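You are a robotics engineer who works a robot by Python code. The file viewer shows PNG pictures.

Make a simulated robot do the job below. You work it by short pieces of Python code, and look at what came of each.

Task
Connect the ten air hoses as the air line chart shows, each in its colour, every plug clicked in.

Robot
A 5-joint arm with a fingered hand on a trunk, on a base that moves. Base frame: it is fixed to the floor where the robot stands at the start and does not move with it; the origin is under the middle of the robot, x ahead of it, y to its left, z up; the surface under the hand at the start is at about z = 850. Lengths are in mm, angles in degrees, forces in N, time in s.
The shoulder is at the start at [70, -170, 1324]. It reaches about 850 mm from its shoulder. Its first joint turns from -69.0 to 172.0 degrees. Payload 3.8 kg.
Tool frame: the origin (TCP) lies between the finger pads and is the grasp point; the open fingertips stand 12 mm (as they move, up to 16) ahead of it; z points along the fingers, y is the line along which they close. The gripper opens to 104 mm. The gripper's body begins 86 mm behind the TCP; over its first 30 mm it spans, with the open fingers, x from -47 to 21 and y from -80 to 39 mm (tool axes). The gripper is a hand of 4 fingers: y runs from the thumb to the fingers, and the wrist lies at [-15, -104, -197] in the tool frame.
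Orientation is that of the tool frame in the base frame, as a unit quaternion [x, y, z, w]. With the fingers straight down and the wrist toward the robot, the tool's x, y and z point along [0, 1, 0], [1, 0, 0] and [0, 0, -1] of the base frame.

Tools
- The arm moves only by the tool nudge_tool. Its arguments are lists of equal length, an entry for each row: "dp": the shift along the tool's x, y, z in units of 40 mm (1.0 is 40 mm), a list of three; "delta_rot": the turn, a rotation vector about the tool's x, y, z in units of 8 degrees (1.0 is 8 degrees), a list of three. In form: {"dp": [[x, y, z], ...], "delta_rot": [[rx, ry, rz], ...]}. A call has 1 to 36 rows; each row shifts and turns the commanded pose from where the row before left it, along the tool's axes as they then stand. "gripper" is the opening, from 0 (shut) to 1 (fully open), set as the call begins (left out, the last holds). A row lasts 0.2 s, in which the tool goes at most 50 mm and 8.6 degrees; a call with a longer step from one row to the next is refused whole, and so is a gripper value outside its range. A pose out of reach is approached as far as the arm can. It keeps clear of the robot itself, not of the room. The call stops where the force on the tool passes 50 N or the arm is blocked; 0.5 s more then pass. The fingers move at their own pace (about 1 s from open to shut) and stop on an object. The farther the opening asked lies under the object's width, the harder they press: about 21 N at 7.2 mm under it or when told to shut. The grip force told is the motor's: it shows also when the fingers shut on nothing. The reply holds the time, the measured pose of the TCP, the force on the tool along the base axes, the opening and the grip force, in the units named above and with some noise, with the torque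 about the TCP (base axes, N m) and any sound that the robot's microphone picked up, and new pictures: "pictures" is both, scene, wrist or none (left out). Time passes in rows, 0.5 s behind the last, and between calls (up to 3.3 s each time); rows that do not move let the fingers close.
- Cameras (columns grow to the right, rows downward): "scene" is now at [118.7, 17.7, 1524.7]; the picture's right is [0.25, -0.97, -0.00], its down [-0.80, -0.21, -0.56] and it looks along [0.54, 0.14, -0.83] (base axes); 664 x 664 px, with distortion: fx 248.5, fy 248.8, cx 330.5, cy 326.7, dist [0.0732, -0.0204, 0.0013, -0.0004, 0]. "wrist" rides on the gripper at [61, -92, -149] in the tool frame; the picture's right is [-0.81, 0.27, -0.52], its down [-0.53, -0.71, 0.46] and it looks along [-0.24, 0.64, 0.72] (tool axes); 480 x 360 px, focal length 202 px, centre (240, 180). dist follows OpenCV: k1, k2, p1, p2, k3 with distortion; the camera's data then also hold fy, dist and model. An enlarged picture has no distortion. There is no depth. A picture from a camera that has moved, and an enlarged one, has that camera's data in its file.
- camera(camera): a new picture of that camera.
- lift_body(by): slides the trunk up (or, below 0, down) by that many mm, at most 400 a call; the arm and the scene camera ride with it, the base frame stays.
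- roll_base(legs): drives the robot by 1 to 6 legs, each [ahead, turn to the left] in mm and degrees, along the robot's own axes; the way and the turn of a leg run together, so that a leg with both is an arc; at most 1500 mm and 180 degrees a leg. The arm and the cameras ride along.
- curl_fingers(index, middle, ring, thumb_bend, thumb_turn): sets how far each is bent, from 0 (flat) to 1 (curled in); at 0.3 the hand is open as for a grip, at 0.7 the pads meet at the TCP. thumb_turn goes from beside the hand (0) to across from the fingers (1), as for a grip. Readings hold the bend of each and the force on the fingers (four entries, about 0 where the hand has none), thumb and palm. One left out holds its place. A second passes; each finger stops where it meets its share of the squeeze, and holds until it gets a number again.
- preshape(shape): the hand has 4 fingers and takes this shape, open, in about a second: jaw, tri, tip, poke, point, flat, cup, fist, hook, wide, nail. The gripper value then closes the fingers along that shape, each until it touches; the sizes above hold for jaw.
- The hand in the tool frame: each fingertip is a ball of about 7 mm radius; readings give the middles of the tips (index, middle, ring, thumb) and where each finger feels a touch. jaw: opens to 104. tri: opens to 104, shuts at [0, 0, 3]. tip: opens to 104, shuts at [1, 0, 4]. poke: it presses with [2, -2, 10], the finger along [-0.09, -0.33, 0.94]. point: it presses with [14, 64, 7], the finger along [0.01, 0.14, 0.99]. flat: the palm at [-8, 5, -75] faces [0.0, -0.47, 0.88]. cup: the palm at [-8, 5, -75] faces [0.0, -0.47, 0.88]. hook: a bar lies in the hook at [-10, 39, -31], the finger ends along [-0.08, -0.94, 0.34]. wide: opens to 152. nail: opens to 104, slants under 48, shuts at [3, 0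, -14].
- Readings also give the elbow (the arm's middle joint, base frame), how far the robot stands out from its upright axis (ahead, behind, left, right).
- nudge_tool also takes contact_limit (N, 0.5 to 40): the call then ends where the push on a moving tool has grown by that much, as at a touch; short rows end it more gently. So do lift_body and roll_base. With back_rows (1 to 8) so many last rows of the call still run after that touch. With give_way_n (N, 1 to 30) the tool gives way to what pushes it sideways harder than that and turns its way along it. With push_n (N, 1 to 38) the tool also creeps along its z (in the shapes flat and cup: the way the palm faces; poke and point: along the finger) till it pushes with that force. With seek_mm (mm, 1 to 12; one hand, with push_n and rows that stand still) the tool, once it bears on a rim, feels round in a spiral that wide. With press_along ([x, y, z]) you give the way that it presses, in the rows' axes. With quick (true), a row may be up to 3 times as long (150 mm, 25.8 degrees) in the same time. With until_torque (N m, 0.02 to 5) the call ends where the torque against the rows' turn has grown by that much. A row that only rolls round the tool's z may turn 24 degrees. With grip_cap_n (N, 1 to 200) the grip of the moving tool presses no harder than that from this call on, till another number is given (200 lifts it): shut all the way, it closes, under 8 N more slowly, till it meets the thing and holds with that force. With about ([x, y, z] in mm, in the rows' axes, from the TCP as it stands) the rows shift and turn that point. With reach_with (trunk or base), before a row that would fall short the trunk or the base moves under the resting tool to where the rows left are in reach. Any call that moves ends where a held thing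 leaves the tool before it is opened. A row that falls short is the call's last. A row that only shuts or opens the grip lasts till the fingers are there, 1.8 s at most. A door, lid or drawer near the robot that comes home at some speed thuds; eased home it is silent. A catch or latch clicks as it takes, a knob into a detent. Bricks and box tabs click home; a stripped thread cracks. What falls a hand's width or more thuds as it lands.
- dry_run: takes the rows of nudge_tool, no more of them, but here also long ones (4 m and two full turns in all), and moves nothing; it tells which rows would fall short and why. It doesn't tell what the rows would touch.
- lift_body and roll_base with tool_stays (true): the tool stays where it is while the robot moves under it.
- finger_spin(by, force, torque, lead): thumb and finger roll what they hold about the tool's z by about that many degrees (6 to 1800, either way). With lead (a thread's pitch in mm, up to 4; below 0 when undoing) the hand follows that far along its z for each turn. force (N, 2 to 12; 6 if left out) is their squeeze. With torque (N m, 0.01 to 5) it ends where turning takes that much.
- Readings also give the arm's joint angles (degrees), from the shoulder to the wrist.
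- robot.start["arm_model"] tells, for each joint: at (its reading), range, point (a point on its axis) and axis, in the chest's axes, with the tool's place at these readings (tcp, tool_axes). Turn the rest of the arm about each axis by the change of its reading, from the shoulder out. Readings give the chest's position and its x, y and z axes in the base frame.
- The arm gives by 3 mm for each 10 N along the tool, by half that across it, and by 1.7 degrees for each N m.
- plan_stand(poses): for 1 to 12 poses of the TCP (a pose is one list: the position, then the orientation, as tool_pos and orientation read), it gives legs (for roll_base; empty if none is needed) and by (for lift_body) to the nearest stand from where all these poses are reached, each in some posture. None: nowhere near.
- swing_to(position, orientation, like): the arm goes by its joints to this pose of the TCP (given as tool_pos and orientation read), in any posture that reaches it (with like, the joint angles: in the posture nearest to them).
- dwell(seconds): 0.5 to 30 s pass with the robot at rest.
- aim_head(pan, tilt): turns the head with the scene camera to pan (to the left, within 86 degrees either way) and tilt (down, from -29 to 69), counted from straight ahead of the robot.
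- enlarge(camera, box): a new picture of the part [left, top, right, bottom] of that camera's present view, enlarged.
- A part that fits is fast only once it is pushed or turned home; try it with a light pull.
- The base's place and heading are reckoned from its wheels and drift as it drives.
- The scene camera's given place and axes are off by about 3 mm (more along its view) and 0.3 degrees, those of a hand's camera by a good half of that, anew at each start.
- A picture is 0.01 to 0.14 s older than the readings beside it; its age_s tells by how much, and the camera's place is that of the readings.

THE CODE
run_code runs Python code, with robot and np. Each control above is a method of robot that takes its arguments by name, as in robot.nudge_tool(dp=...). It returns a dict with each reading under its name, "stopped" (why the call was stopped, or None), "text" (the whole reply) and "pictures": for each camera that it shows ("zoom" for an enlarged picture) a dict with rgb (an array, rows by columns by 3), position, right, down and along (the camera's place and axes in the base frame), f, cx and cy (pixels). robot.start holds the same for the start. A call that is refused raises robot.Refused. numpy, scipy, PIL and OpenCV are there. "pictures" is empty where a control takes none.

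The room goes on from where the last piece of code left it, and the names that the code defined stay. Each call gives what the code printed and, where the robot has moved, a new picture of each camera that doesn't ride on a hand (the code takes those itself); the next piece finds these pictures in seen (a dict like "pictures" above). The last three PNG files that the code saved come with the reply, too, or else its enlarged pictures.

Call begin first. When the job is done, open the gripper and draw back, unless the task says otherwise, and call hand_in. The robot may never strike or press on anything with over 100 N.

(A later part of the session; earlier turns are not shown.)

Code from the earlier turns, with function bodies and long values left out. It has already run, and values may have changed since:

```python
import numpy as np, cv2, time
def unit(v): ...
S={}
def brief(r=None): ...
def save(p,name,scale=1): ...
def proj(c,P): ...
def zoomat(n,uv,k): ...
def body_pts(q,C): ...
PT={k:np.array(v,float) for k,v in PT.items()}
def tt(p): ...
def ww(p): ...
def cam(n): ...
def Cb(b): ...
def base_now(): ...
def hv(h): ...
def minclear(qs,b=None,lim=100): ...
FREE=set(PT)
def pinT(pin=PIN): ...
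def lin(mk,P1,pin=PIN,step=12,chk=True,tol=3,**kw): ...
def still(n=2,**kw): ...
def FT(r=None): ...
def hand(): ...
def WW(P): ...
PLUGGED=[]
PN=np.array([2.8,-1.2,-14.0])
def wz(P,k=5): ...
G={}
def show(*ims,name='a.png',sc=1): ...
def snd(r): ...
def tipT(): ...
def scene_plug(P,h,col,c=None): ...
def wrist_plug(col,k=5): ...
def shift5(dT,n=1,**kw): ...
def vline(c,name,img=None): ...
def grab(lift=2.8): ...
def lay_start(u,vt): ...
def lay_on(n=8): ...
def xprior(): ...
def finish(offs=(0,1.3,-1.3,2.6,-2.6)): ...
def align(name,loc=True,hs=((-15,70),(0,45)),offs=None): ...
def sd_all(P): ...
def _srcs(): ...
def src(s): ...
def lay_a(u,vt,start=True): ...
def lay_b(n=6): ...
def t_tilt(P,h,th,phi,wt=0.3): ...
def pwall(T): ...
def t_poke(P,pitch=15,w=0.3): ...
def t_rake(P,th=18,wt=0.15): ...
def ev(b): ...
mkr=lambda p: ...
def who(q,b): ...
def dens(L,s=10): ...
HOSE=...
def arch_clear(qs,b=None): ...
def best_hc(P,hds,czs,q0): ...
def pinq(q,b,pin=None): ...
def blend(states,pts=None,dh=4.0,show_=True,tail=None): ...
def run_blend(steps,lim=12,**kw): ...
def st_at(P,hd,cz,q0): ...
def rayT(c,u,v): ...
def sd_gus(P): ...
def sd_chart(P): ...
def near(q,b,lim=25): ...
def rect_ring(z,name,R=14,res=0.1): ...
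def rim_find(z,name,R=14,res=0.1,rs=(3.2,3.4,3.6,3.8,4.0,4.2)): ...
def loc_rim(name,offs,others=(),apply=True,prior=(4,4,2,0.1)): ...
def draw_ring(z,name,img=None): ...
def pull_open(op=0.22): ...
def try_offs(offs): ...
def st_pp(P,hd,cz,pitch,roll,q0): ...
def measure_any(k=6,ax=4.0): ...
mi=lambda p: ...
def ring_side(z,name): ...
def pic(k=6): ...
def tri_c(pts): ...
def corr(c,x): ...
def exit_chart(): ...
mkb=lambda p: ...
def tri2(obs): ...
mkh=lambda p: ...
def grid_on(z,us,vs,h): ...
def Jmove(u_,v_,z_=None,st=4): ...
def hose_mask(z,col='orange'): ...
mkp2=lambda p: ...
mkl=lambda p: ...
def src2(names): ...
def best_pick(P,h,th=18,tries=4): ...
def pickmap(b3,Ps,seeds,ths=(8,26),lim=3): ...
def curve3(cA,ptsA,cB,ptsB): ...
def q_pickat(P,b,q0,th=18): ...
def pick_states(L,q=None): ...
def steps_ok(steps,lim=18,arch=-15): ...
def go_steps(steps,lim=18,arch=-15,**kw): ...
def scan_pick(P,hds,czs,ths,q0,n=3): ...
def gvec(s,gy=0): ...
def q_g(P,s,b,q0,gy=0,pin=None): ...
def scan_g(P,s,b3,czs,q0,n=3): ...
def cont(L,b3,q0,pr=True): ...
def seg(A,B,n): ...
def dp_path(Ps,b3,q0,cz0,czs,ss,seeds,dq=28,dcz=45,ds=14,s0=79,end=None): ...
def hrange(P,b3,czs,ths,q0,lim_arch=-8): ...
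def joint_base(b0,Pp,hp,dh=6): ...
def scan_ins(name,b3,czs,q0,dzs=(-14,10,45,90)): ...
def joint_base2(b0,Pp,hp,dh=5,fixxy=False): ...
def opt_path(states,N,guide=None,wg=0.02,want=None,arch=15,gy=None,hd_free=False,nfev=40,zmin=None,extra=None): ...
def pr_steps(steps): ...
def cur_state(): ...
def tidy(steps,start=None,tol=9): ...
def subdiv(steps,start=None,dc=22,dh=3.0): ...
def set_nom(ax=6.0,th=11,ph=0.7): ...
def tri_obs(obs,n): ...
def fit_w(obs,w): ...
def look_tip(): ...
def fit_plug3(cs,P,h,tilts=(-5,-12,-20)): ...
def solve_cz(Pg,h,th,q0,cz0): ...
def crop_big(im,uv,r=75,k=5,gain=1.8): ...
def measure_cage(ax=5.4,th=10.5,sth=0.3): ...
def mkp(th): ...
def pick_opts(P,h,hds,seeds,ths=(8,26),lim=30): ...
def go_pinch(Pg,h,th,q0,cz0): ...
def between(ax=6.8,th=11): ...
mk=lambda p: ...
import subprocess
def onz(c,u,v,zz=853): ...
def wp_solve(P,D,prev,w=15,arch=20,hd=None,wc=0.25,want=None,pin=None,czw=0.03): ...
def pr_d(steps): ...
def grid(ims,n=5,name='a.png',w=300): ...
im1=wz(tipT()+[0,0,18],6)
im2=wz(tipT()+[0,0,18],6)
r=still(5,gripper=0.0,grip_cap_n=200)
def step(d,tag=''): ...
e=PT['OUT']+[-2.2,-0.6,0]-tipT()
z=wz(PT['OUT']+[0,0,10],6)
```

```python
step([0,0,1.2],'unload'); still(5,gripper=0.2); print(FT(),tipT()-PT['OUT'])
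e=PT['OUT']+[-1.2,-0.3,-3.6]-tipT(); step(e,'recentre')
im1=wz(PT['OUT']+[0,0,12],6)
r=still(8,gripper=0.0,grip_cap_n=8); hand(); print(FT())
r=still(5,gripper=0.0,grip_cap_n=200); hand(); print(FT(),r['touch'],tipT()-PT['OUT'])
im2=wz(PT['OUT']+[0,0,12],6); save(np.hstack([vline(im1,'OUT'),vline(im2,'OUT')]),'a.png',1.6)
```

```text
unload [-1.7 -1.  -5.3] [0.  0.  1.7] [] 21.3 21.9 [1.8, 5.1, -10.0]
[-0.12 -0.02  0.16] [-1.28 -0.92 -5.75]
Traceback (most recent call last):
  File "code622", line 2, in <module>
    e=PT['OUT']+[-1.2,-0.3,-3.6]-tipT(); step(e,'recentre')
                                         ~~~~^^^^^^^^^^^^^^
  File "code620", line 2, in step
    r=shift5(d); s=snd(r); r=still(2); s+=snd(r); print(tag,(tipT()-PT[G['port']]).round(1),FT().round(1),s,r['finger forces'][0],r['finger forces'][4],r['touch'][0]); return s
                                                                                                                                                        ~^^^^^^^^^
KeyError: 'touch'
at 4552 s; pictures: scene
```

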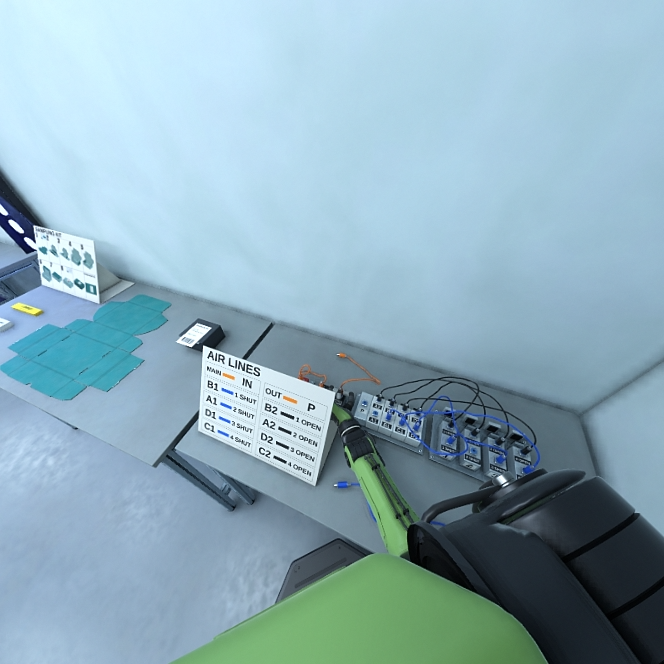

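```python
def step(d,tag=''):
    r=shift5(d); s=snd(r); r=still(2); s+=snd(r); print(tag,(tipT()-PT[G['port']]).round(1),FT().round(1),s,r['finger forces'][0],r['finger forces'][4],r.get('touch',[None])[0]); return s
print(tipT()-PT['OUT'])
im1=wz(PT['OUT']+[0,0,12],6)
r=still(8,gripper=0.0,grip_cap_n=8); hand(); print(FT())
r=still(5,gripper=0.0,grip_cap_n=200); hand(); print(FT(),r.get('touch'),tipT()-PT['OUT'])
im2=wz(PT['OUT']+[0,0,12],6); save(np.hstack([vline(im1,'OUT'),vline(im2,'OUT')]),'a.png',1.6)
```

```text
[-1.46 -0.08 -3.55]
w 8.5 ff 7.1 fF [6.8, 0.0, 0.1, 0.1, 8.0, 0.0] tips [3.3, 10.7, -13.0] [3.0, -14.6, -15.2]
[-0.11 -0.4   0.18]
w 7.0 ff 21.3 fF [17.4, 0.0, 0.0, 0.1, 18.2, 0.0] tips [3.3, 10.7, -13.0] [2.5, -14.2, -14.7]
[-0.17 -0.7  -0.08] [[-1.8, 5.3, -7.6], None, None, [0.2, -9.3, -7.1]] [-1.54 -0.26 -3.45]
at 4556 s; pictures: scene, a.png
```

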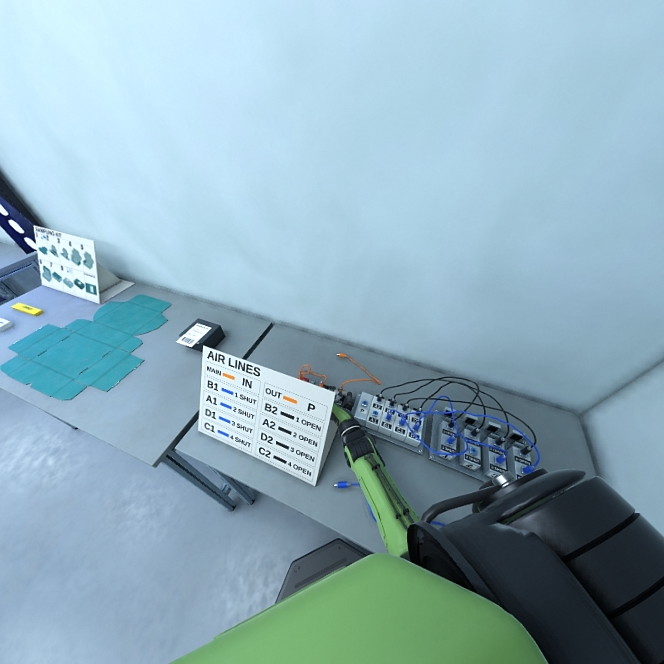

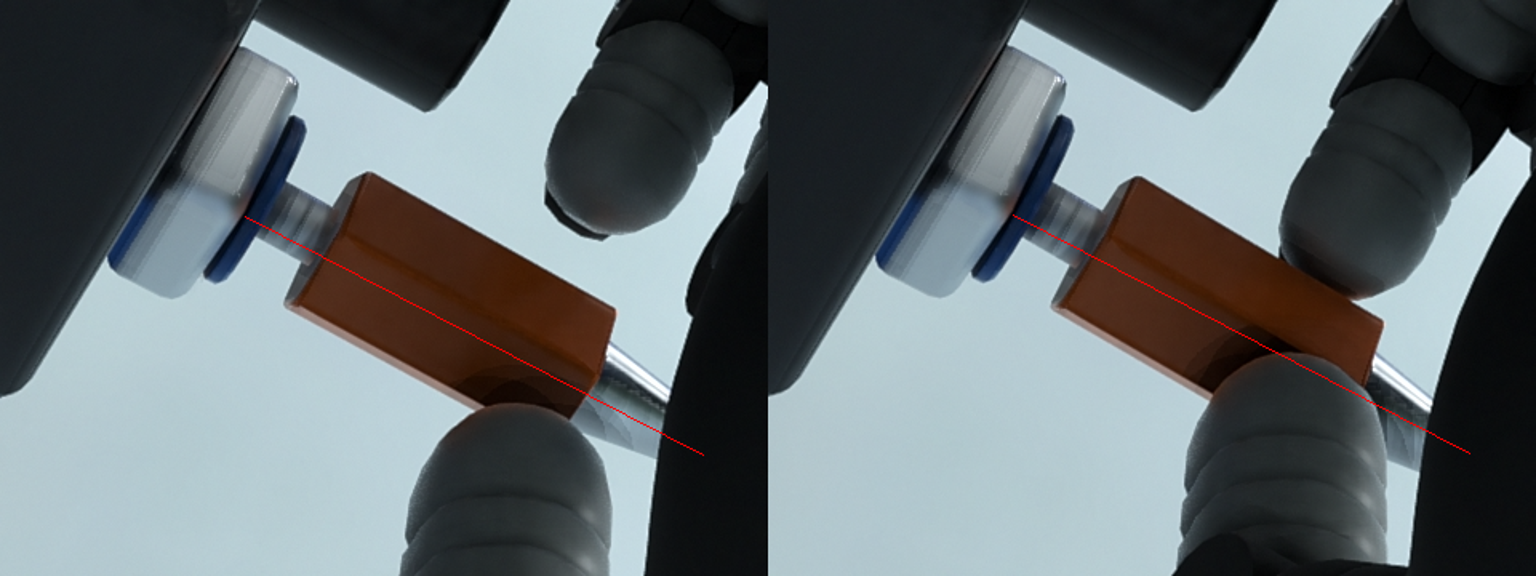

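```python
tgt=np.array([-1.5,0.3])
for i in range(10):
    e=tgt-(tipT()-PT['OUT'])[:2]; lat=np.clip(0.5*e,-.5,.5); F=FT()
    s=step([lat[0],lat[1],-(2.0 if F[2]<9 else 1.4)])
    if s or FT()[2]>17: break
z=wz(PT['OUT']+[0,0,10],6); save(vline(z,'OUT'),'a.png',2.2)
```

```text
[-1.1  0.1 -3.3] [-0.1 -0.9  2.9] [] 17.5 18.7 [-1.0, 5.3, -7.8]
 [-1.6  0.7 -3.5] [-0.6 -0.3  4.7] [] 17.7 18.7 [-1.7, 5.6, -7.4]
 [ 0.   0.3 -5.6] [-0.1  0.3  7.5] [] 17.9 19.0 [-1.3, 5.5, -8.5]
 [-1.   0.2 -7.3] [-0.4 -0.6  8.6] [] 18.8 20.4 [2.5, 4.9, -7.9]
 [-0.5  0.9 -8. ] [-0.  -2.1 11.8] [] 19.9 21.8 [1.1, 5.0, -8.2]
 [ 0.1  1.5 -8.5] [ 0.3 -1.1 11.9] [] 20.1 21.0 [0.9, 5.0, -7.6]
 [-0.2  1.3 -8.9] [ 1.  -2.3 13.1] [] 19.4 21.5 [0.9, 5.0, -7.4]
 [ -1.9  -0.2 -11.6] [ 0.9 -1.1 10. ] ['heard: snap'] 19.3 19.9 [0.8, 5.0, -7.9]
at 4565 s; pictures: scene, a.png
```

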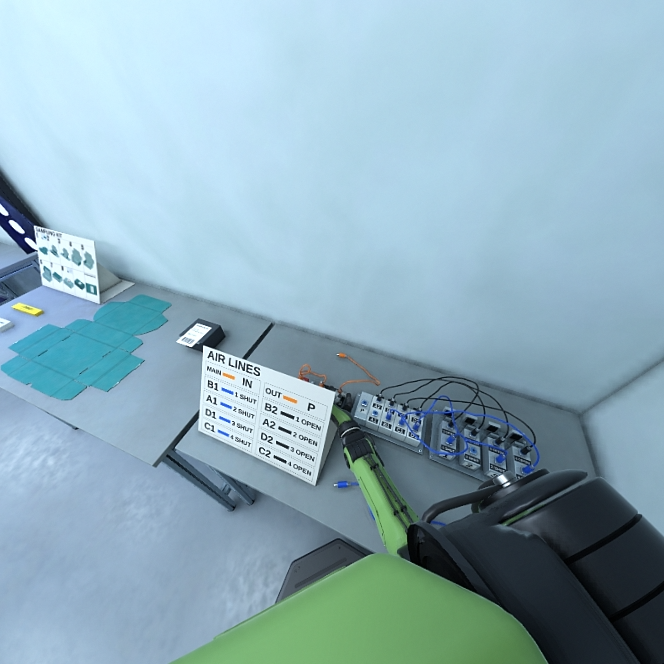

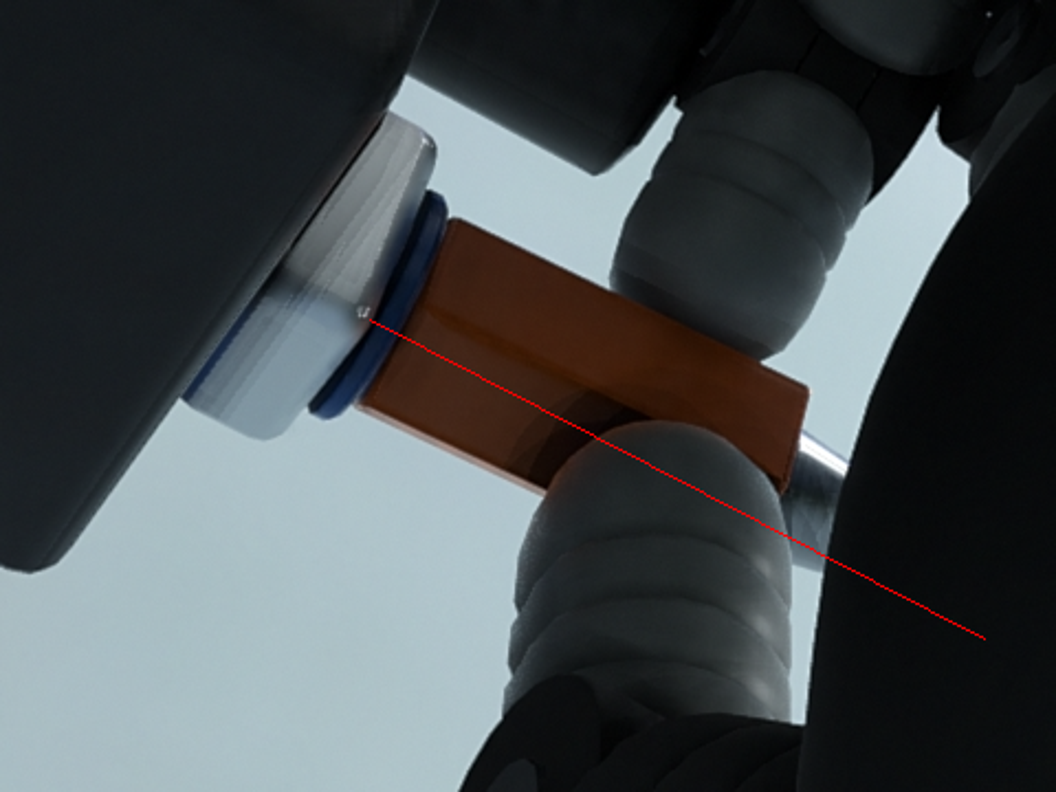

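```python
for i in range(14):
    F=FT(); lat=np.clip(0.2*F[:2]*(np.abs(F[:2])>0.8),-.4,.4)
    s=step([lat[0],lat[1],np.clip(0.3*F[2],0.7,2.0)])
    if s or FT()[2]<-2.3 or tipT()[2]-911>-7: break
z=wz(PT['OUT']+[0,0,10],6); save(vline(z,'OUT'),'a.png',2.2)
```

```text
[ -2.   -0.6 -11.4] [ 1.8 -1.2  7.3] [] 19.8 20.2 [1.0, 4.8, -7.5]
 [ -0.8  -1.8 -11.2] [ 1.1 -0.2  4.3] [] 20.8 19.7 [1.4, 5.3, -7.5]
 [ -1.   -1.9 -11. ] [1.3 0.7 2.8] [] 20.1 18.3 [0.4, 5.0, -8.3]
 [ -1.1  -2.  -11. ] [2.1 0.6 1.9] [] 20.7 18.5 [-0.5, 3.9, -8.0]
 [ -1.1  -2.1 -11. ] [1.5 0.7 2. ] [] 20.5 18.1 [0.0, 3.9, -8.6]
 [ -2.1  -1.5 -10.4] [ 0.5  0.8 -0. ] [] 20.4 18.8 [1.3, 4.6, -7.5]
 [ -1.8  -1.4 -10.4] [-0.6  0.7  0.2] [] 21.1 19.8 [1.2, 3.2, -9.0]
 [-1.1 -1.5 -8.9] [ 1.1  0.1 -1.6] [] 20.8 20.6 [1.5, 2.7, -9.0]
 [-1.  -1.6 -8.6] [ 0.4  0.7 -4.2] [] 21.2 20.7 [1.8, 4.4, -9.1]
at 4575 s; pictures: scene, a.png
```

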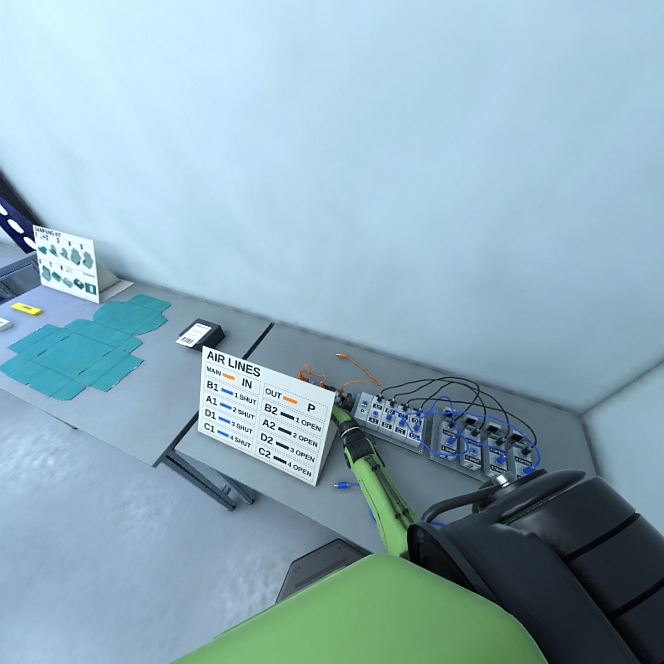

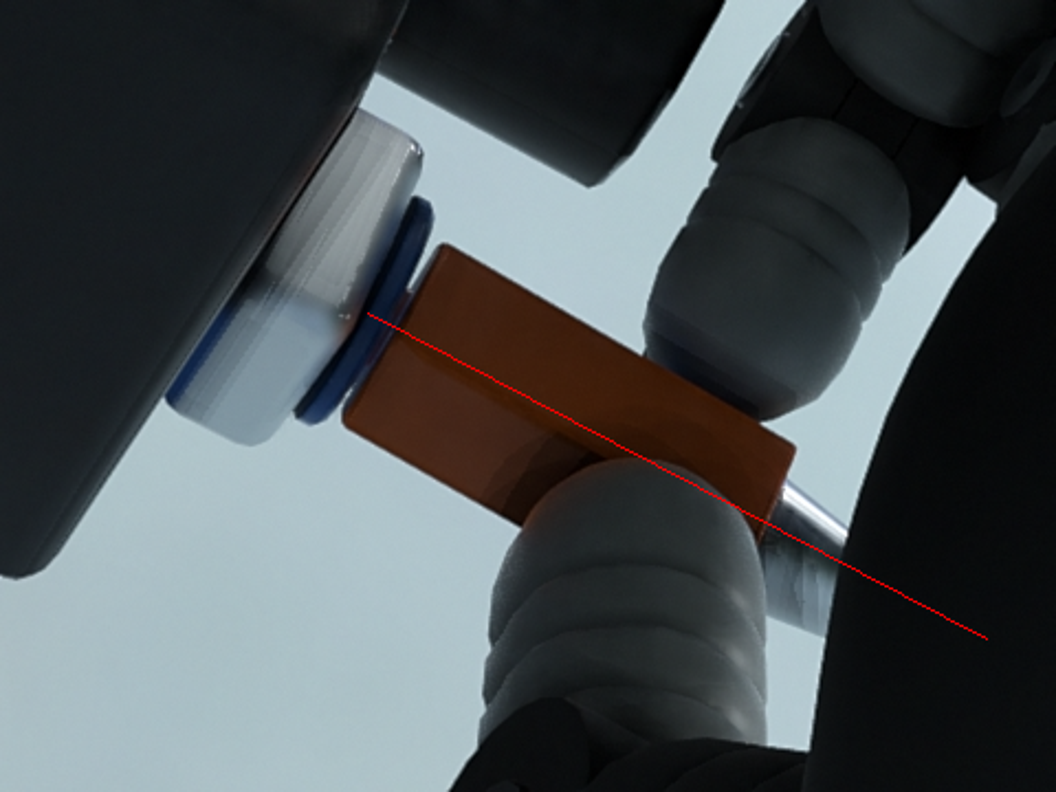

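```python
ims=[z]
for i in range(4):
    s=step([0,0.2,-0.8])
    if FT()[2]>-0.6: break
ims.append(wz(PT['OUT']+[0,0,10],6))
for i in range(5):
    s=step([0,0.1,-1.0])
    if FT()[2]>3: break
ims.append(wz(PT['OUT']+[0,0,10],6))
save(np.hstack([crop_big(i['rgb'],(165,135),r=70,k=4,gain=1.5) for i in ims]),'a.png',1)
```

```text
[-0.8 -1.4 -8.4] [ 0.   0.8 -2.8] [] 21.6 20.5 [1.5, 3.2, -8.5]
 [-1.  -1.  -8.8] [ 1.1  1.7 -0. ] [] 22.0 20.6 [-0.6, 4.4, -9.2]
 [-1.4 -0.2 -8.6] [1.3 1.8 1.5] [] 22.2 20.6 [-0.3, 3.7, -9.4]
 [-2.7 -0.9 -8.5] [1.8 1.9 2.1] [] 22.7 20.9 [1.2, 3.8, -9.0]
 [ -1.8  -1.5 -11.4] [1.  1.9 3.6] [] 22.6 21.3 [1.0, 4.3, -9.2]
at 4580 s; pictures: scene, a.png
```

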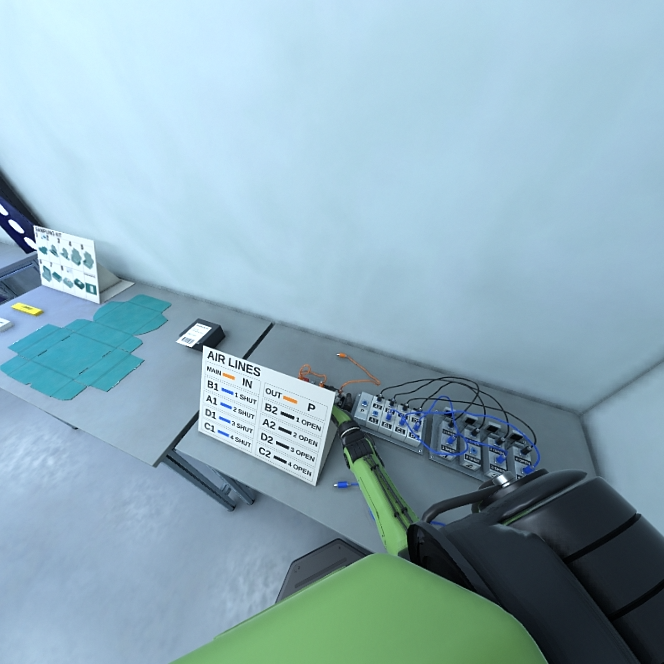

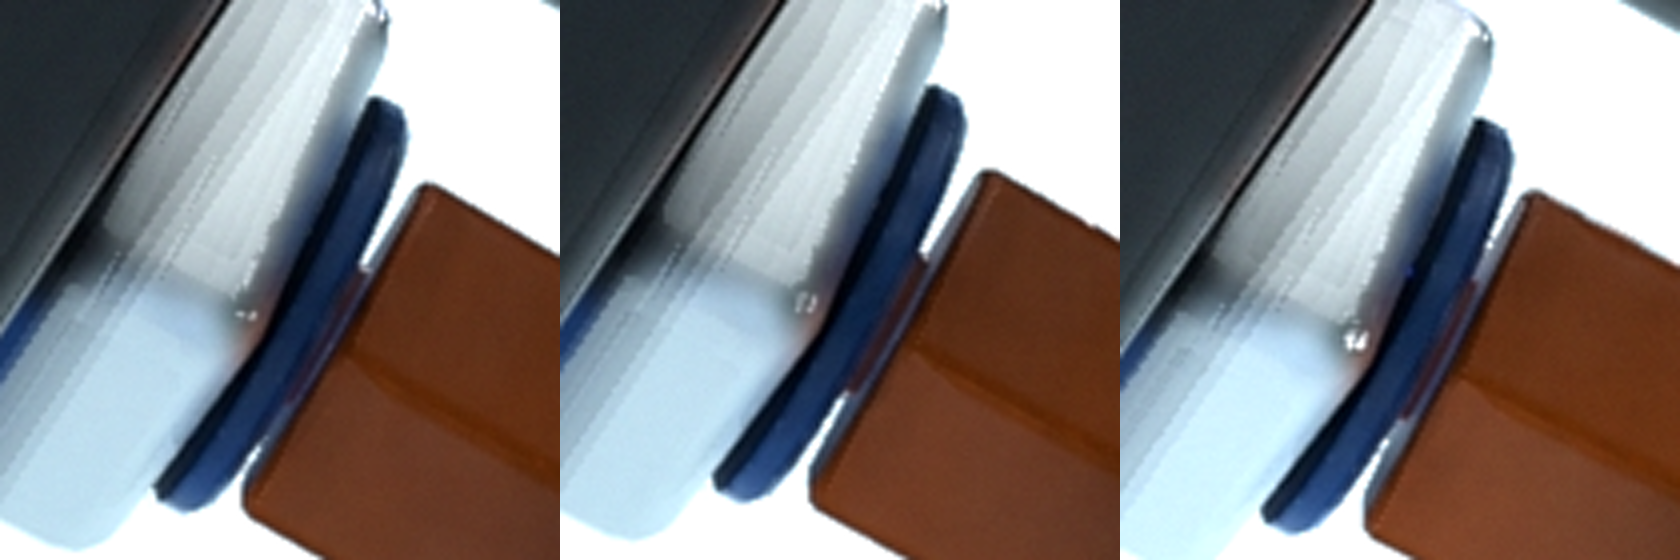

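```python
ims=[]
for i in range(8):
    F=FT(); lat=np.clip(0.2*F[:2]*(np.abs(F[:2])>0.8),-.4,.4)
    s=step([lat[0],lat[1],-1.2]); ims.append(wz(PT['OUT']+[0,0,10],6))
    if s or FT()[2]>13: break
grid([crop_big(i['rgb'],(165,135),r=70,k=4,gain=1.5)[:420] for i in ims],n=4,w=400)
```

```text
[ -1.4  -1.4 -11.5] [0.3 1.9 4.8] [] 23.1 20.7 [0.7, 3.9, -9.2]
 [ -2.9   1.4 -12.5] [-0.   1.7  5.4] [] 22.5 21.0 [1.3, 4.5, -9.3]
 [ -3.2   1.3 -12.7] [0.6 2.  6.6] [] 22.2 20.1 [2.3, 3.9, -9.1]
 [ -2.8   1.5 -12.9] [0.1 1.5 8.6] [] 22.8 20.9 [1.3, 3.9, -9.3]
 [ -2.8   1.6 -13.4] [-0.2 -0.6 10.7] [] 23.1 22.0 [1.2, 3.1, -9.0]
 [ -2.9   1.8 -13.5] [ 1.  -0.9 12.6] [] 22.3 21.1 [1.9, 4.2, -9.2]
 [ -2.6   1.6 -13.9] [ 0.2 -0.9 16.1] [] 24.1 21.0 [1.8, 3.9, -9.4]
at 4587 s; pictures: scene, a.png
```

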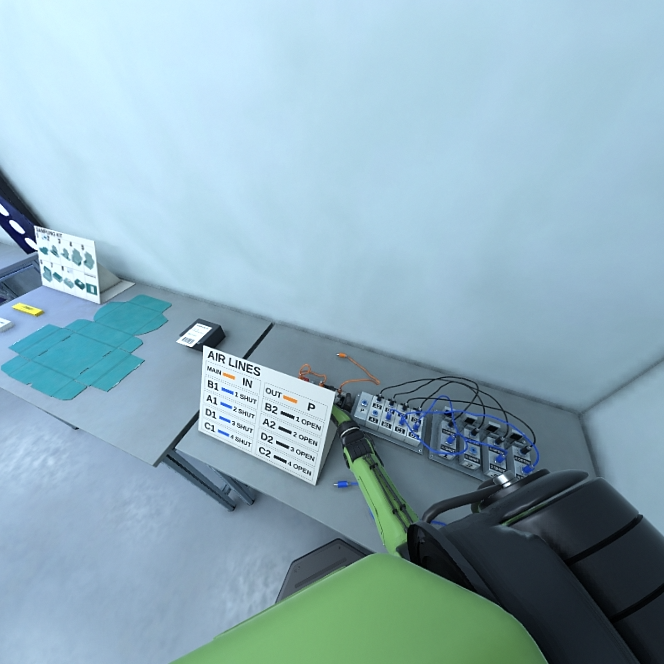

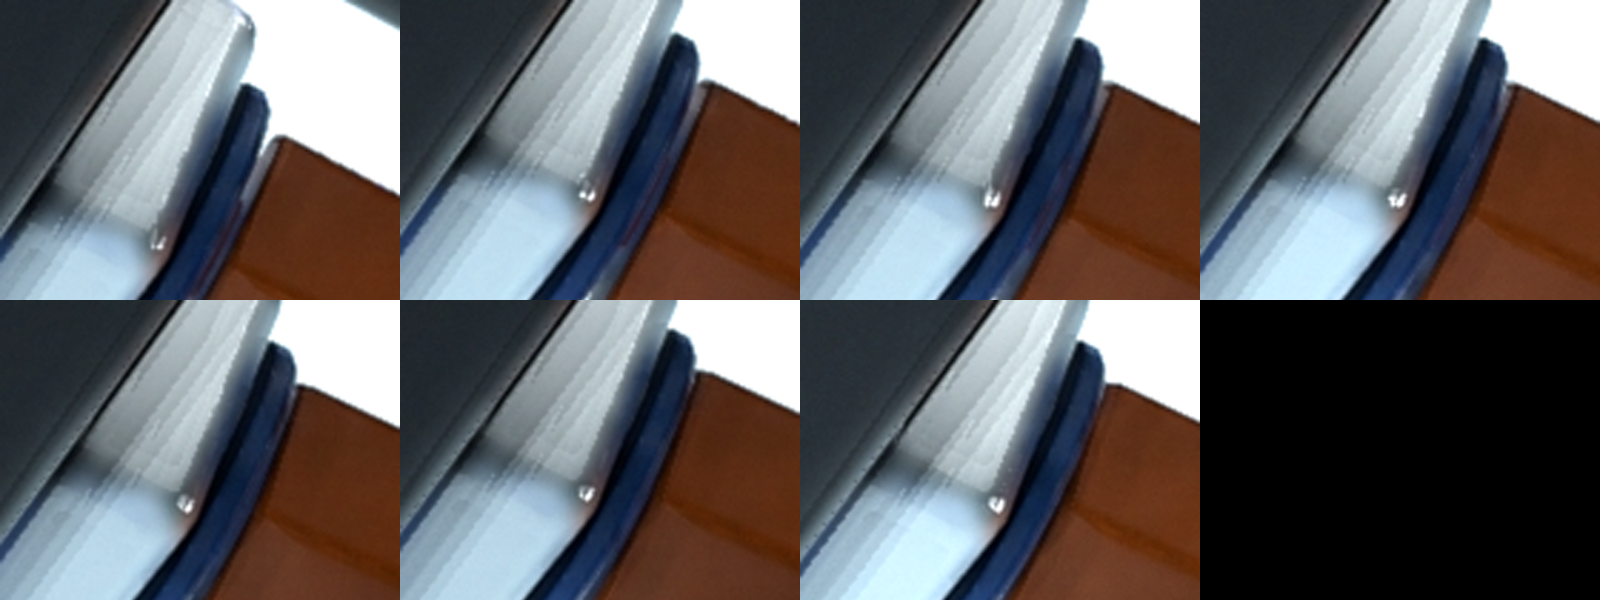

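```python
for i in range(8):
    F=FT()
    if F[2]<4: break
    step([0,0,np.clip(0.25*F[2],0.9,2.5)])
still(5,gripper=0.2); print(FT(),tipT()-PT['OUT']); PLUGGED.append('OUT'); FREE.discard('OUT')
im=wz(PT['OUT']+[0,0,10],6); save(im['rgb'],'a.png',2)
outs=try_offs([(0,0,5),(-12,-2,10),(-26,-6,18),(-30,-30,30),(-20,-60,60)])
```

```text
[ -2.7   1.4 -13.6] [ 0.1 -1.4 11.2] [] 23.9 21.4 [2.2, 4.8, -8.6]
 [ -1.4   0.6 -11.3] [ 1.8 -1.   8. ] [] 22.3 21.1 [3.8, 3.8, -8.8]
 [ -1.2   0.4 -10.9] [ 0.8 -0.1  3.9] [] 21.7 21.0 [4.1, 3.9, -9.0]
[ 0.01 -0.08  0.65] [ -0.73   1.35 -13.45]
(0, 0, 5) [ 659. -100.  903.] [ -4.   1.  67.  22. -85.] e 0.0 yh 95 {'hand-table': 21, 'hand-blocks': -4, 'hand-chart': 29, 'self': 31} 80 ['b:[3, -14, -13] [657, -113, 933] -4', 'b:[3, 14, -13] [655, -85, 933] 3', 'b:[-10, 5, -28] [642, -96, 947] 4']
(-12, -2, 10) [ 648. -103.  908.] [ -6.   0.  71.  20. -86.] e 0.0 yh 95 {'hand-table': 26, 'hand-blocks': 5, 'hand-chart': 27, 'self': 28} 82 ['b:[3, -14, -13] [646, -116, 938] 5', 'b:[3, 14, -13] [643, -88, 938] 7', 'b:[3, 30, -14] [640, -73, 938] 11']
(-26, -6, 18) [ 634. -109.  916.] [ -9.  -0.  75.  19. -87.] e 0.0 yh 95 {'hand-table': 34, 'hand-blocks': 17, 'hand-chart': 25, 'self': 25} 85 []
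(-30, -30, 30) [ 632. -133.  928.] [-13.   2.  81.  17. -84.] e 0.0 yh 96 {'hand-blocks': 22, 'hand-chart': 33, 'self': 16} 67 []
(-20, -60, 60) [ 645. -162.  958.] [-17.   8.  90.  12. -79.] e 0.0 yh 97 {'self': 31} 39 []
at 4593 s; pictures: scene, a.png
```

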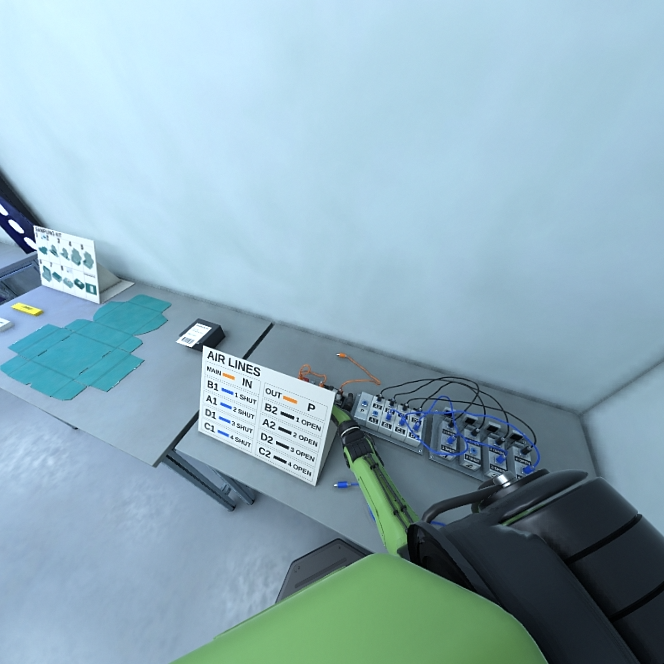

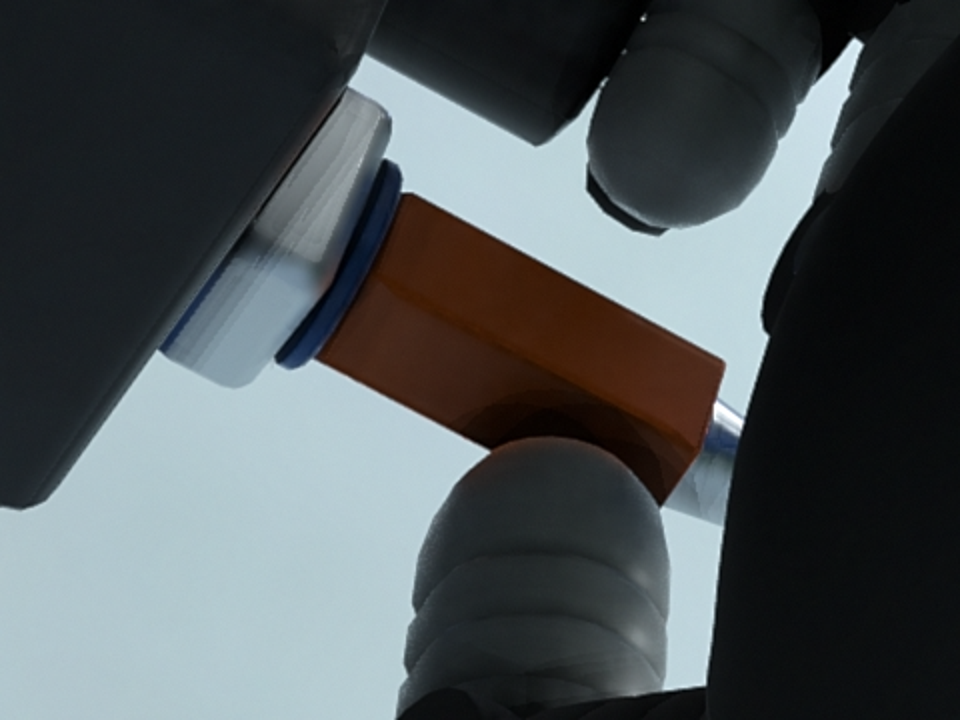

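```python
for P in outs[:3]:
    lin(mi,P,pin=G['tip'],chk=False,contact_limit=3,step=5)
    if S['r']['stopped']: brief(); raise RuntimeError('touch')
still(2); w=cam('wrist'); print(tt(w['position']))
def gaps(names,k=12,n=4,w_=380):
    c=cam('wrist'); ims=[]
    for nm in names:
        uv=proj(c,ww(PT[nm]+[0,0,3]))
        if not (8<uv[0]<472 and 8<uv[1]<352) or (ww(PT[nm])-c['position'])@c['along']<0: continue
        z=wz(PT[nm]+[0,0,3],6); ims.append(rect_port(z,nm))
    return ims
def rect_port(z,nm,half=16,res=0.08):
    o=tt(z['position']); w=unit((PT[nm]-o)*[1,1,0]); sd=np.cross(w,[0,0,1])
    a=np.arange(-half,half,res); h=np.arange(15,-9,-res); A,H=np.meshgrid(a,h)
    P=PT[nm]+A[...,None]*sd+H[...,None]*np.array([0,0,1.]); uv=proj(z,WW(P.reshape(-1,3))).reshape(A.shape+(2,)).astype(np.float32)
    im=cv2.remap(z['rgb'],uv[...,0]-.5,uv[...,1]-.5,cv2.INTER_CUBIC); im=(255*(im/255.)**0.65).astype(np.uint8)
    d=np.linalg.norm((PT[nm]-o)[:2]); el=np.degrees(np.arctan2(o[2]-911,d))
    cv2.putText(im,'%s d%.0f el%.0f'%(nm,d,el),(4,16),0,0.55,(255,255,0),1)
    for k in range(0,6): y=int((15-k)/res); cv2.line(im,(0,y),(10,y),(255,0,0),1)
    return im
ims=gaps(['OUT','IN','MAIN','P','A1','A2','B1','B2']); grid(ims,n=4,w=400); save(w['rgb'],'b.png',1.6)
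```

```text
[ 501.01 -211.26  904.42]
at 4596 s; pictures: scene, a.png, b.png
```

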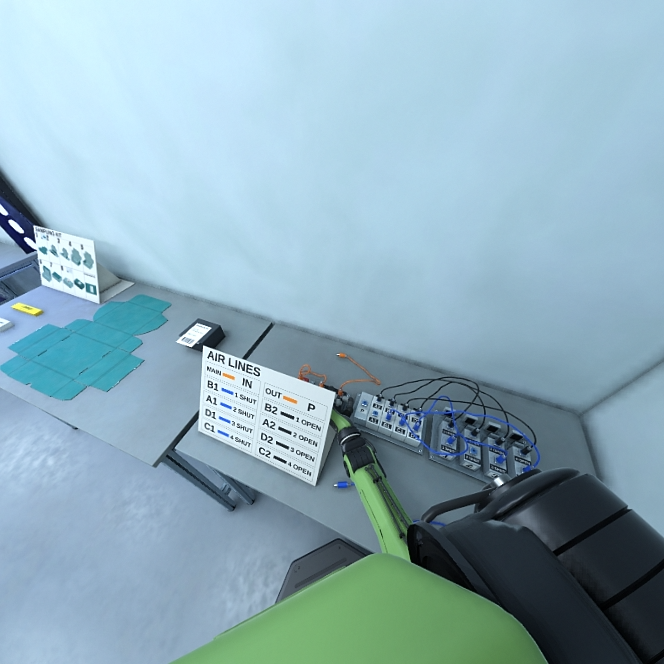

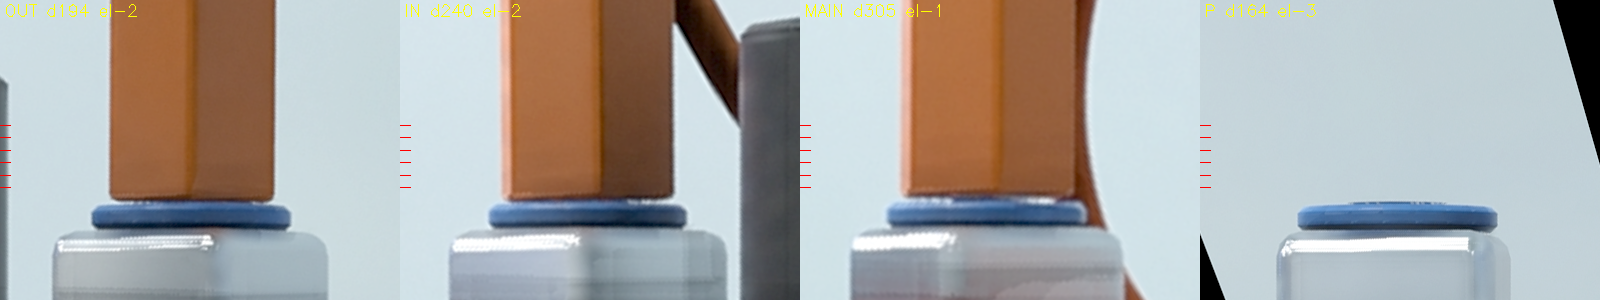

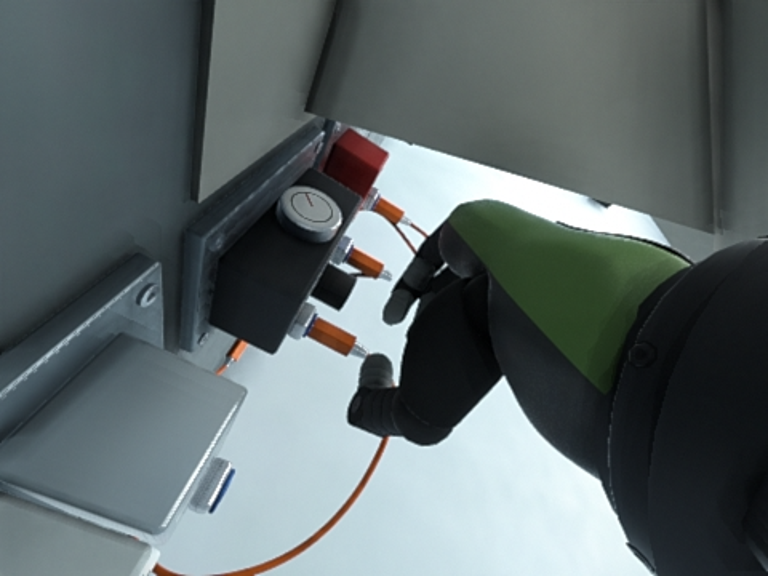

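```python
for P in (outs[3],PT['OUT']+[-45,-75,55]):
    lin(mi,P,pin=G['tip'],contact_limit=3,step=8)
    if S['r']['stopped']: brief(); raise RuntimeError('touch')
still(2); w=cam('wrist'); c=cam('scene'); zs=zoomat('scene',proj(c,ww([760,-120,920])),6)
save(zs['rgb'],'a.png',1.5); save(w['rgb'],'b.png',2); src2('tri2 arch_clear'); print(HOSE if len(HOSE)<8 else len(HOSE))
Pp,h2,im=scene_plug(G['soft'][0],G['soft'][1],'orange')
```

```text
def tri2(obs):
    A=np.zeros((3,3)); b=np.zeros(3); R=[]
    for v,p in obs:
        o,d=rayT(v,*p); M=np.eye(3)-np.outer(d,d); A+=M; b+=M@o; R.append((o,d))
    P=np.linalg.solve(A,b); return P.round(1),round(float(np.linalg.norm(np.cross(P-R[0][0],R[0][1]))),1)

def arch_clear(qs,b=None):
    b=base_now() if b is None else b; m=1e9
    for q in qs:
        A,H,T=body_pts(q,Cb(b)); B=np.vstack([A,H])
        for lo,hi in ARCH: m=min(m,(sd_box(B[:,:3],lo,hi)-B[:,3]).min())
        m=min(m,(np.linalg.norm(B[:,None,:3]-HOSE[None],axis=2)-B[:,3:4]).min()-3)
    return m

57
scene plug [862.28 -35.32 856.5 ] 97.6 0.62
at 4602 s; pictures: scene, a.png, b.png
```

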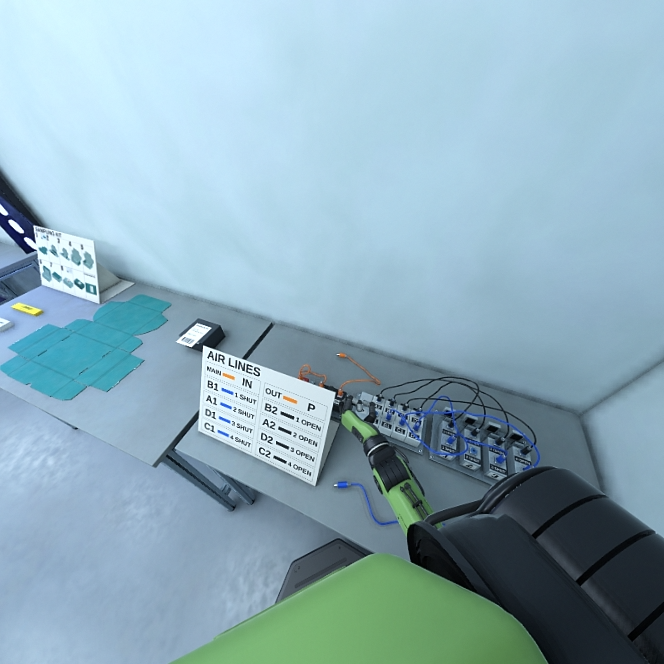

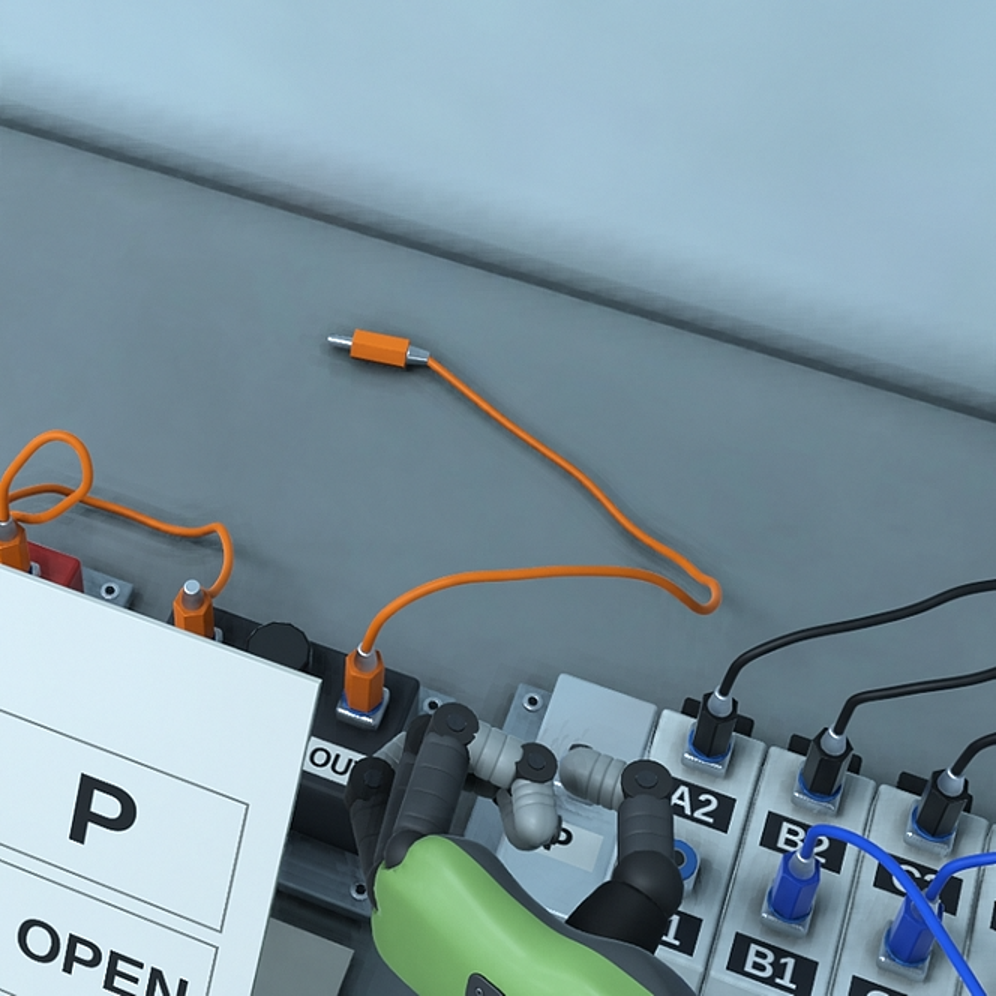

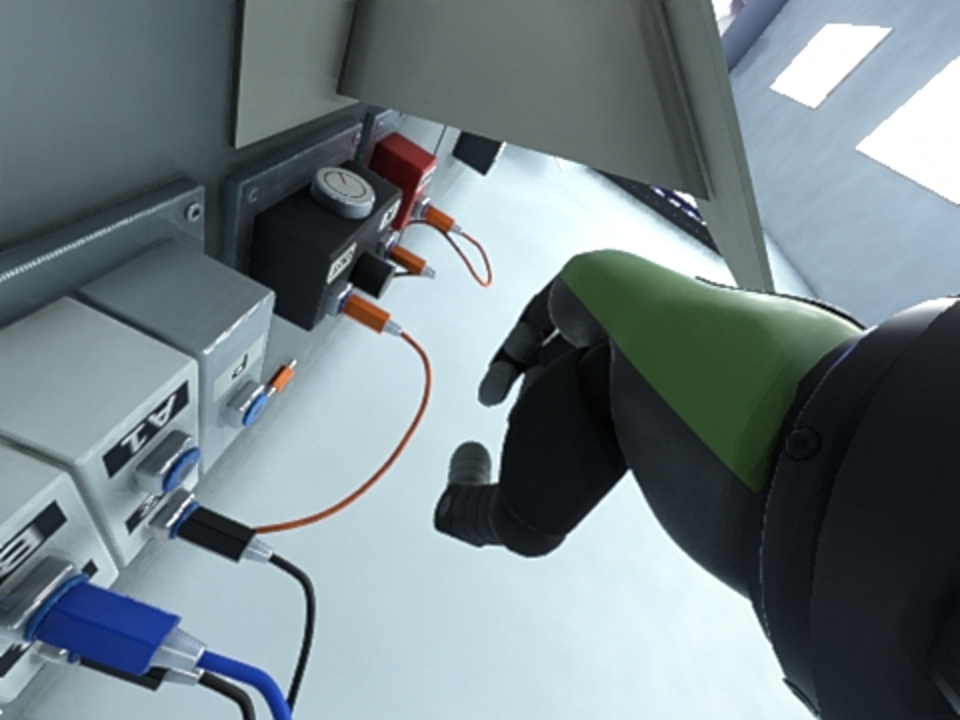

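```python
def curve3(c1,pts1,c2,pts2,zr=(852,1100)):
    p2=np.array(pts2,float); s=np.r_[0,np.cumsum(np.linalg.norm(np.diff(p2,axis=0),axis=1))]; t=np.linspace(0,s[-1],300); p2=np.stack([np.interp(t,s,p2[:,k]) for k in range(2)],1); out=[]
    for p in pts1:
        zz=np.arange(*zr,1.0); Ps=np.array([onz(c1,p[0],p[1],z_) for z_ in zz]); uv=proj(c2,WW(Ps)); d=np.linalg.norm(uv[:,None]-p2[None],axis=2).min(1); i=d.argmin(); out.append(Ps[i]); print(Ps[i].round(0),round(d[i],1),end='; ')
    return np.array(out)
sp_=np.array([(366,652),(380,618),(415,592),(470,578),(550,571),(630,573),(675,590),(705,610)])/1.5
wp_=np.array([(400,332),(420,350),(428,380),(418,420),(390,460),(350,500),(300,522),(255,530)])/2
A=curve3(zs,sp_,w,wp_)
G['P']=Pp.copy(); G['h']=h2
b=base_now()
for cz in (1280,1300,1320,1340,1360):
    for th in (10,14,18):
        bb=b.copy(); bb[3]=cz; q,e,h,t=q_pickat(G['P']-hv(h2)*5+[0,0,3],bb,np.array([35,10,40,-30,35.]),th=th)
        Aq,Hq,T=body_pts(q,Cb(bb)); B=np.vstack([Aq,Hq]); dh=(np.linalg.norm(B[:,None,:3]-A[None,:6],axis=2)-B[:,3:4]).min()
        print(cz,th,q.round(0),'e %.1f h %.0f'%(e,h),minclear([q],bb,lim=40),round(arch_clear([q],bb)),round(dh))
```

```text
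[ 660. -102.  945.] 1.8; [ 666. -104.  961.] 0.3; [ 673. -115.  974.] 0.3; [ 683. -132.  979.] 0.1; [ 698. -158.  977.] 0.3; [ 715. -185.  967.] 0.3; [ 725. -201.  950.] 0.3; [ 734. -213.  931.] 1.8; 1280 10 [ 45.  12.  45. -53.  30.] e 0.0 h 100 {'hand-table': 1, 'hand-wall': 31} 11 18
1280 14 [ 43.  12.  47. -53.  37.] e 0.0 h 95 {'hand-table': 1, 'hand-wall': 30} 9 13
1280 18 [ 41.  12.  49. -52.  43.] e 0.0 h 91 {'hand-table': 1, 'hand-wall': 30} 7 8
1300 10 [ 46.  12.  39. -48.  30.] e 0.0 h 101 {'hand-table': 1, 'hand-wall': 31} 22 25
1300 14 [ 44.  12.  42. -48.  36.] e 0.0 h 96 {'hand-table': 1, 'hand-wall': 30} 17 20
1300 18 [ 42.  12.  44. -47.  42.] e 0.0 h 92 {'hand-table': 1, 'hand-wall': 30} 13 14
1320 10 [ 48.  11.  31. -42.  29.] e 0.0 h 101 {'hand-table': 1, 'hand-wall': 31} 37 34
1320 14 [ 46.  12.  34. -42.  35.] e 0.0 h 96 {'hand-table': 1, 'hand-wall': 30} 32 28
1320 18 [ 44.  12.  37. -42.  42.] e 0.0 h 92 {'hand-table': 1, 'hand-wall': 30} 25 21
1340 10 [ 55.  11.  11. -29.  27.] e 0.0 h 102 {'hand-table': 1, 'hand-wall': 31} 54 45
1340 14 [ 50.  11.  22. -34.  34.] e 0.0 h 97 {'hand-table': 1, 'hand-wall': 30} 42 35
1340 18 [ 47.  11.  27. -34.  41.] e 0.0 h 93 {'hand-table': 1, 'hand-wall': 30} 37 27
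1360 10 [ 51.  11.  11. -20.  47.] e 0.7 h 88 {'hand-table': 1, 'hand-wall': 30} 38 22
1360 14 [ 51.  11.  11. -20.  47.] e 0.5 h 88 {'hand-table': 1, 'hand-wall': 30} 38 22
1360 18 [ 51.  11.  11. -20.  47.] e 0.3 h 88 {'hand-table': 1, 'hand-wall': 30} 38 22
at 4602 s; pictures: none, as the robot has not moved
```

```python
HOSE0=HOSE.copy()
def dens(A,st=10):
    s=np.r_[0,np.cumsum(np.linalg.norm(np.diff(A,axis=0),axis=1))]; t=np.linspace(0,s[-1],int(s[-1]/st)+2); return np.stack([np.interp(t,s,A[:,k]) for k in range(3)],1)
HOSE=np.vstack([HOSE0,dens(A)]); G['A']=A
set_nom(5.5,10.5,.7)
sp=pick_states([(G['P']+[3,-25,62],1350,13)],q=np.array([46,12,34,-42,35.]))[0]; print(sp)
b=base_now(); Pe=pinq(sp[2],np.r_[b[:2],sp[0],sp[1]])
mid=st_at([680,-170,1030],b[2],1460,S['q'])
st=tidy(opt_path([cur_state(),mid,sp],14,guide=[pinT(PN),[650,-175,1060],[740,-120,1070],[840,-70,1000],Pe],wg=0.04,arch=20))
pr_steps(st); print(steps_ok(st))
```

```text
(np.float64(42.649593422612575), 1350, array([ 41.17,  13.53,  48.26, -52.47,  37.29]))
43 1464 [-21.  10.  98.   8. -71.] P [ 630. -173. 1010.] g [ 1.  -0.1  0.2] yh 98 {'hand-chart': 35, 'self': 34} 42
43 1478 [-18.  12.  99.   5. -63.] P [ 648. -166. 1038.] g [ 1.  -0.2  0.2] yh 97 {'hand-chart': 34} 34
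43 1478 [-15.  13. 100.   2. -55.] P [ 669. -156. 1050.] g [ 0.9 -0.2  0.3] yh 95 {} 28
43 1478 [-11.  14.  98.  -2. -47.] P [ 691. -145. 1056.] g [ 0.9 -0.3  0.4] yh 92 {} 32
43 1478 [ -7.  15.  96.  -7. -39.] P [ 714. -133. 1060.] g [ 0.8 -0.4  0.5] yh 87 {} 37
43 1478 [ -2.  15.  94. -11. -30.] P [ 738. -119. 1063.] g [ 0.7 -0.5  0.5] yh 80 {} 44
43 1478 [  3.  15.  90. -16. -22.] P [ 761. -108. 1058.] g [ 0.6 -0.5  0.6] yh 72 {} 52
43 1467 [  8.  15.  85. -21. -13.] P [ 782.  -98. 1041.] g [ 0.5 -0.5  0.7] yh 62 {} 48
43 1455 [ 14.  14.  80. -27.  -5.] P [ 803.  -88. 1026.] g [ 0.3 -0.5  0.8] yh 51 {} 47
43 1440 [ 20.  14.  74. -32.   4.] P [ 823.  -78. 1012.] g [ 0.2 -0.4  0.9] yh 41 {} 46
43 1422 [ 25.  14.  68. -37.  12.] P [842. -69. 996.] g [ 0.  -0.4  0.9] yh 31 {} 47
43 1400 [ 31.  14.  62. -42.  20.] P [852. -65. 970.] g [-0.1 -0.3  1. ] yh 22 {} 40
43 1376 [ 36.  14.  55. -47.  29.] P [860. -62. 943.] g [-0.2 -0.1  1. ] yh 13 {'hand-wall': 37} 32
43 1350 [ 41.  14.  48. -52.  37.] P [865. -60. 918.] g [-0.2  0.   1. ] yh 4 {'hand-wall': 28} 30
worst {'hand-chart': 32, 'self': 27, 'arch': 28, 'hand-wall': 28} ok
True
at 4602 s; pictures: none, as the robot has not moved
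```

```python
go_steps(st); still(4,gripper=0.25)
im=wrist_plug('orange'); w=cam('wrist'); show(im,w)
b=base_now(); b[3]=1328
for th in (11,13,15):
    q,e,h,t=q_pickat(G['P']-hv(G['h'])*5.5+[0,0,3],b,S['q'],th=th); print(th,q.round(0),'e %.1f h %.1f'%(e,h),minclear([q],b,lim=30),round(arch_clear([q],b)))
```

```text
worst {'hand-chart': 32, 'self': 27, 'arch': 28, 'hand-wall': 28} ok
wrist plug [862.16 -36.93 856.5 ] 97.9 0.57 moved [-0.12 -1.61  0.  ]
11 [ 48.  12.  29. -40.  31.] e 0.0 h 99.8 {'hand-table': 1} 32
13 [ 47.  12.  31. -40.  34.] e 0.0 h 97.4 {'hand-table': 1} 29
15 [ 46.  12.  32. -40.  37.] e 0.0 h 95.1 {'hand-table': 1, 'hand-wall': 30} 25
at 4623 s; pictures: scene, a.png
```

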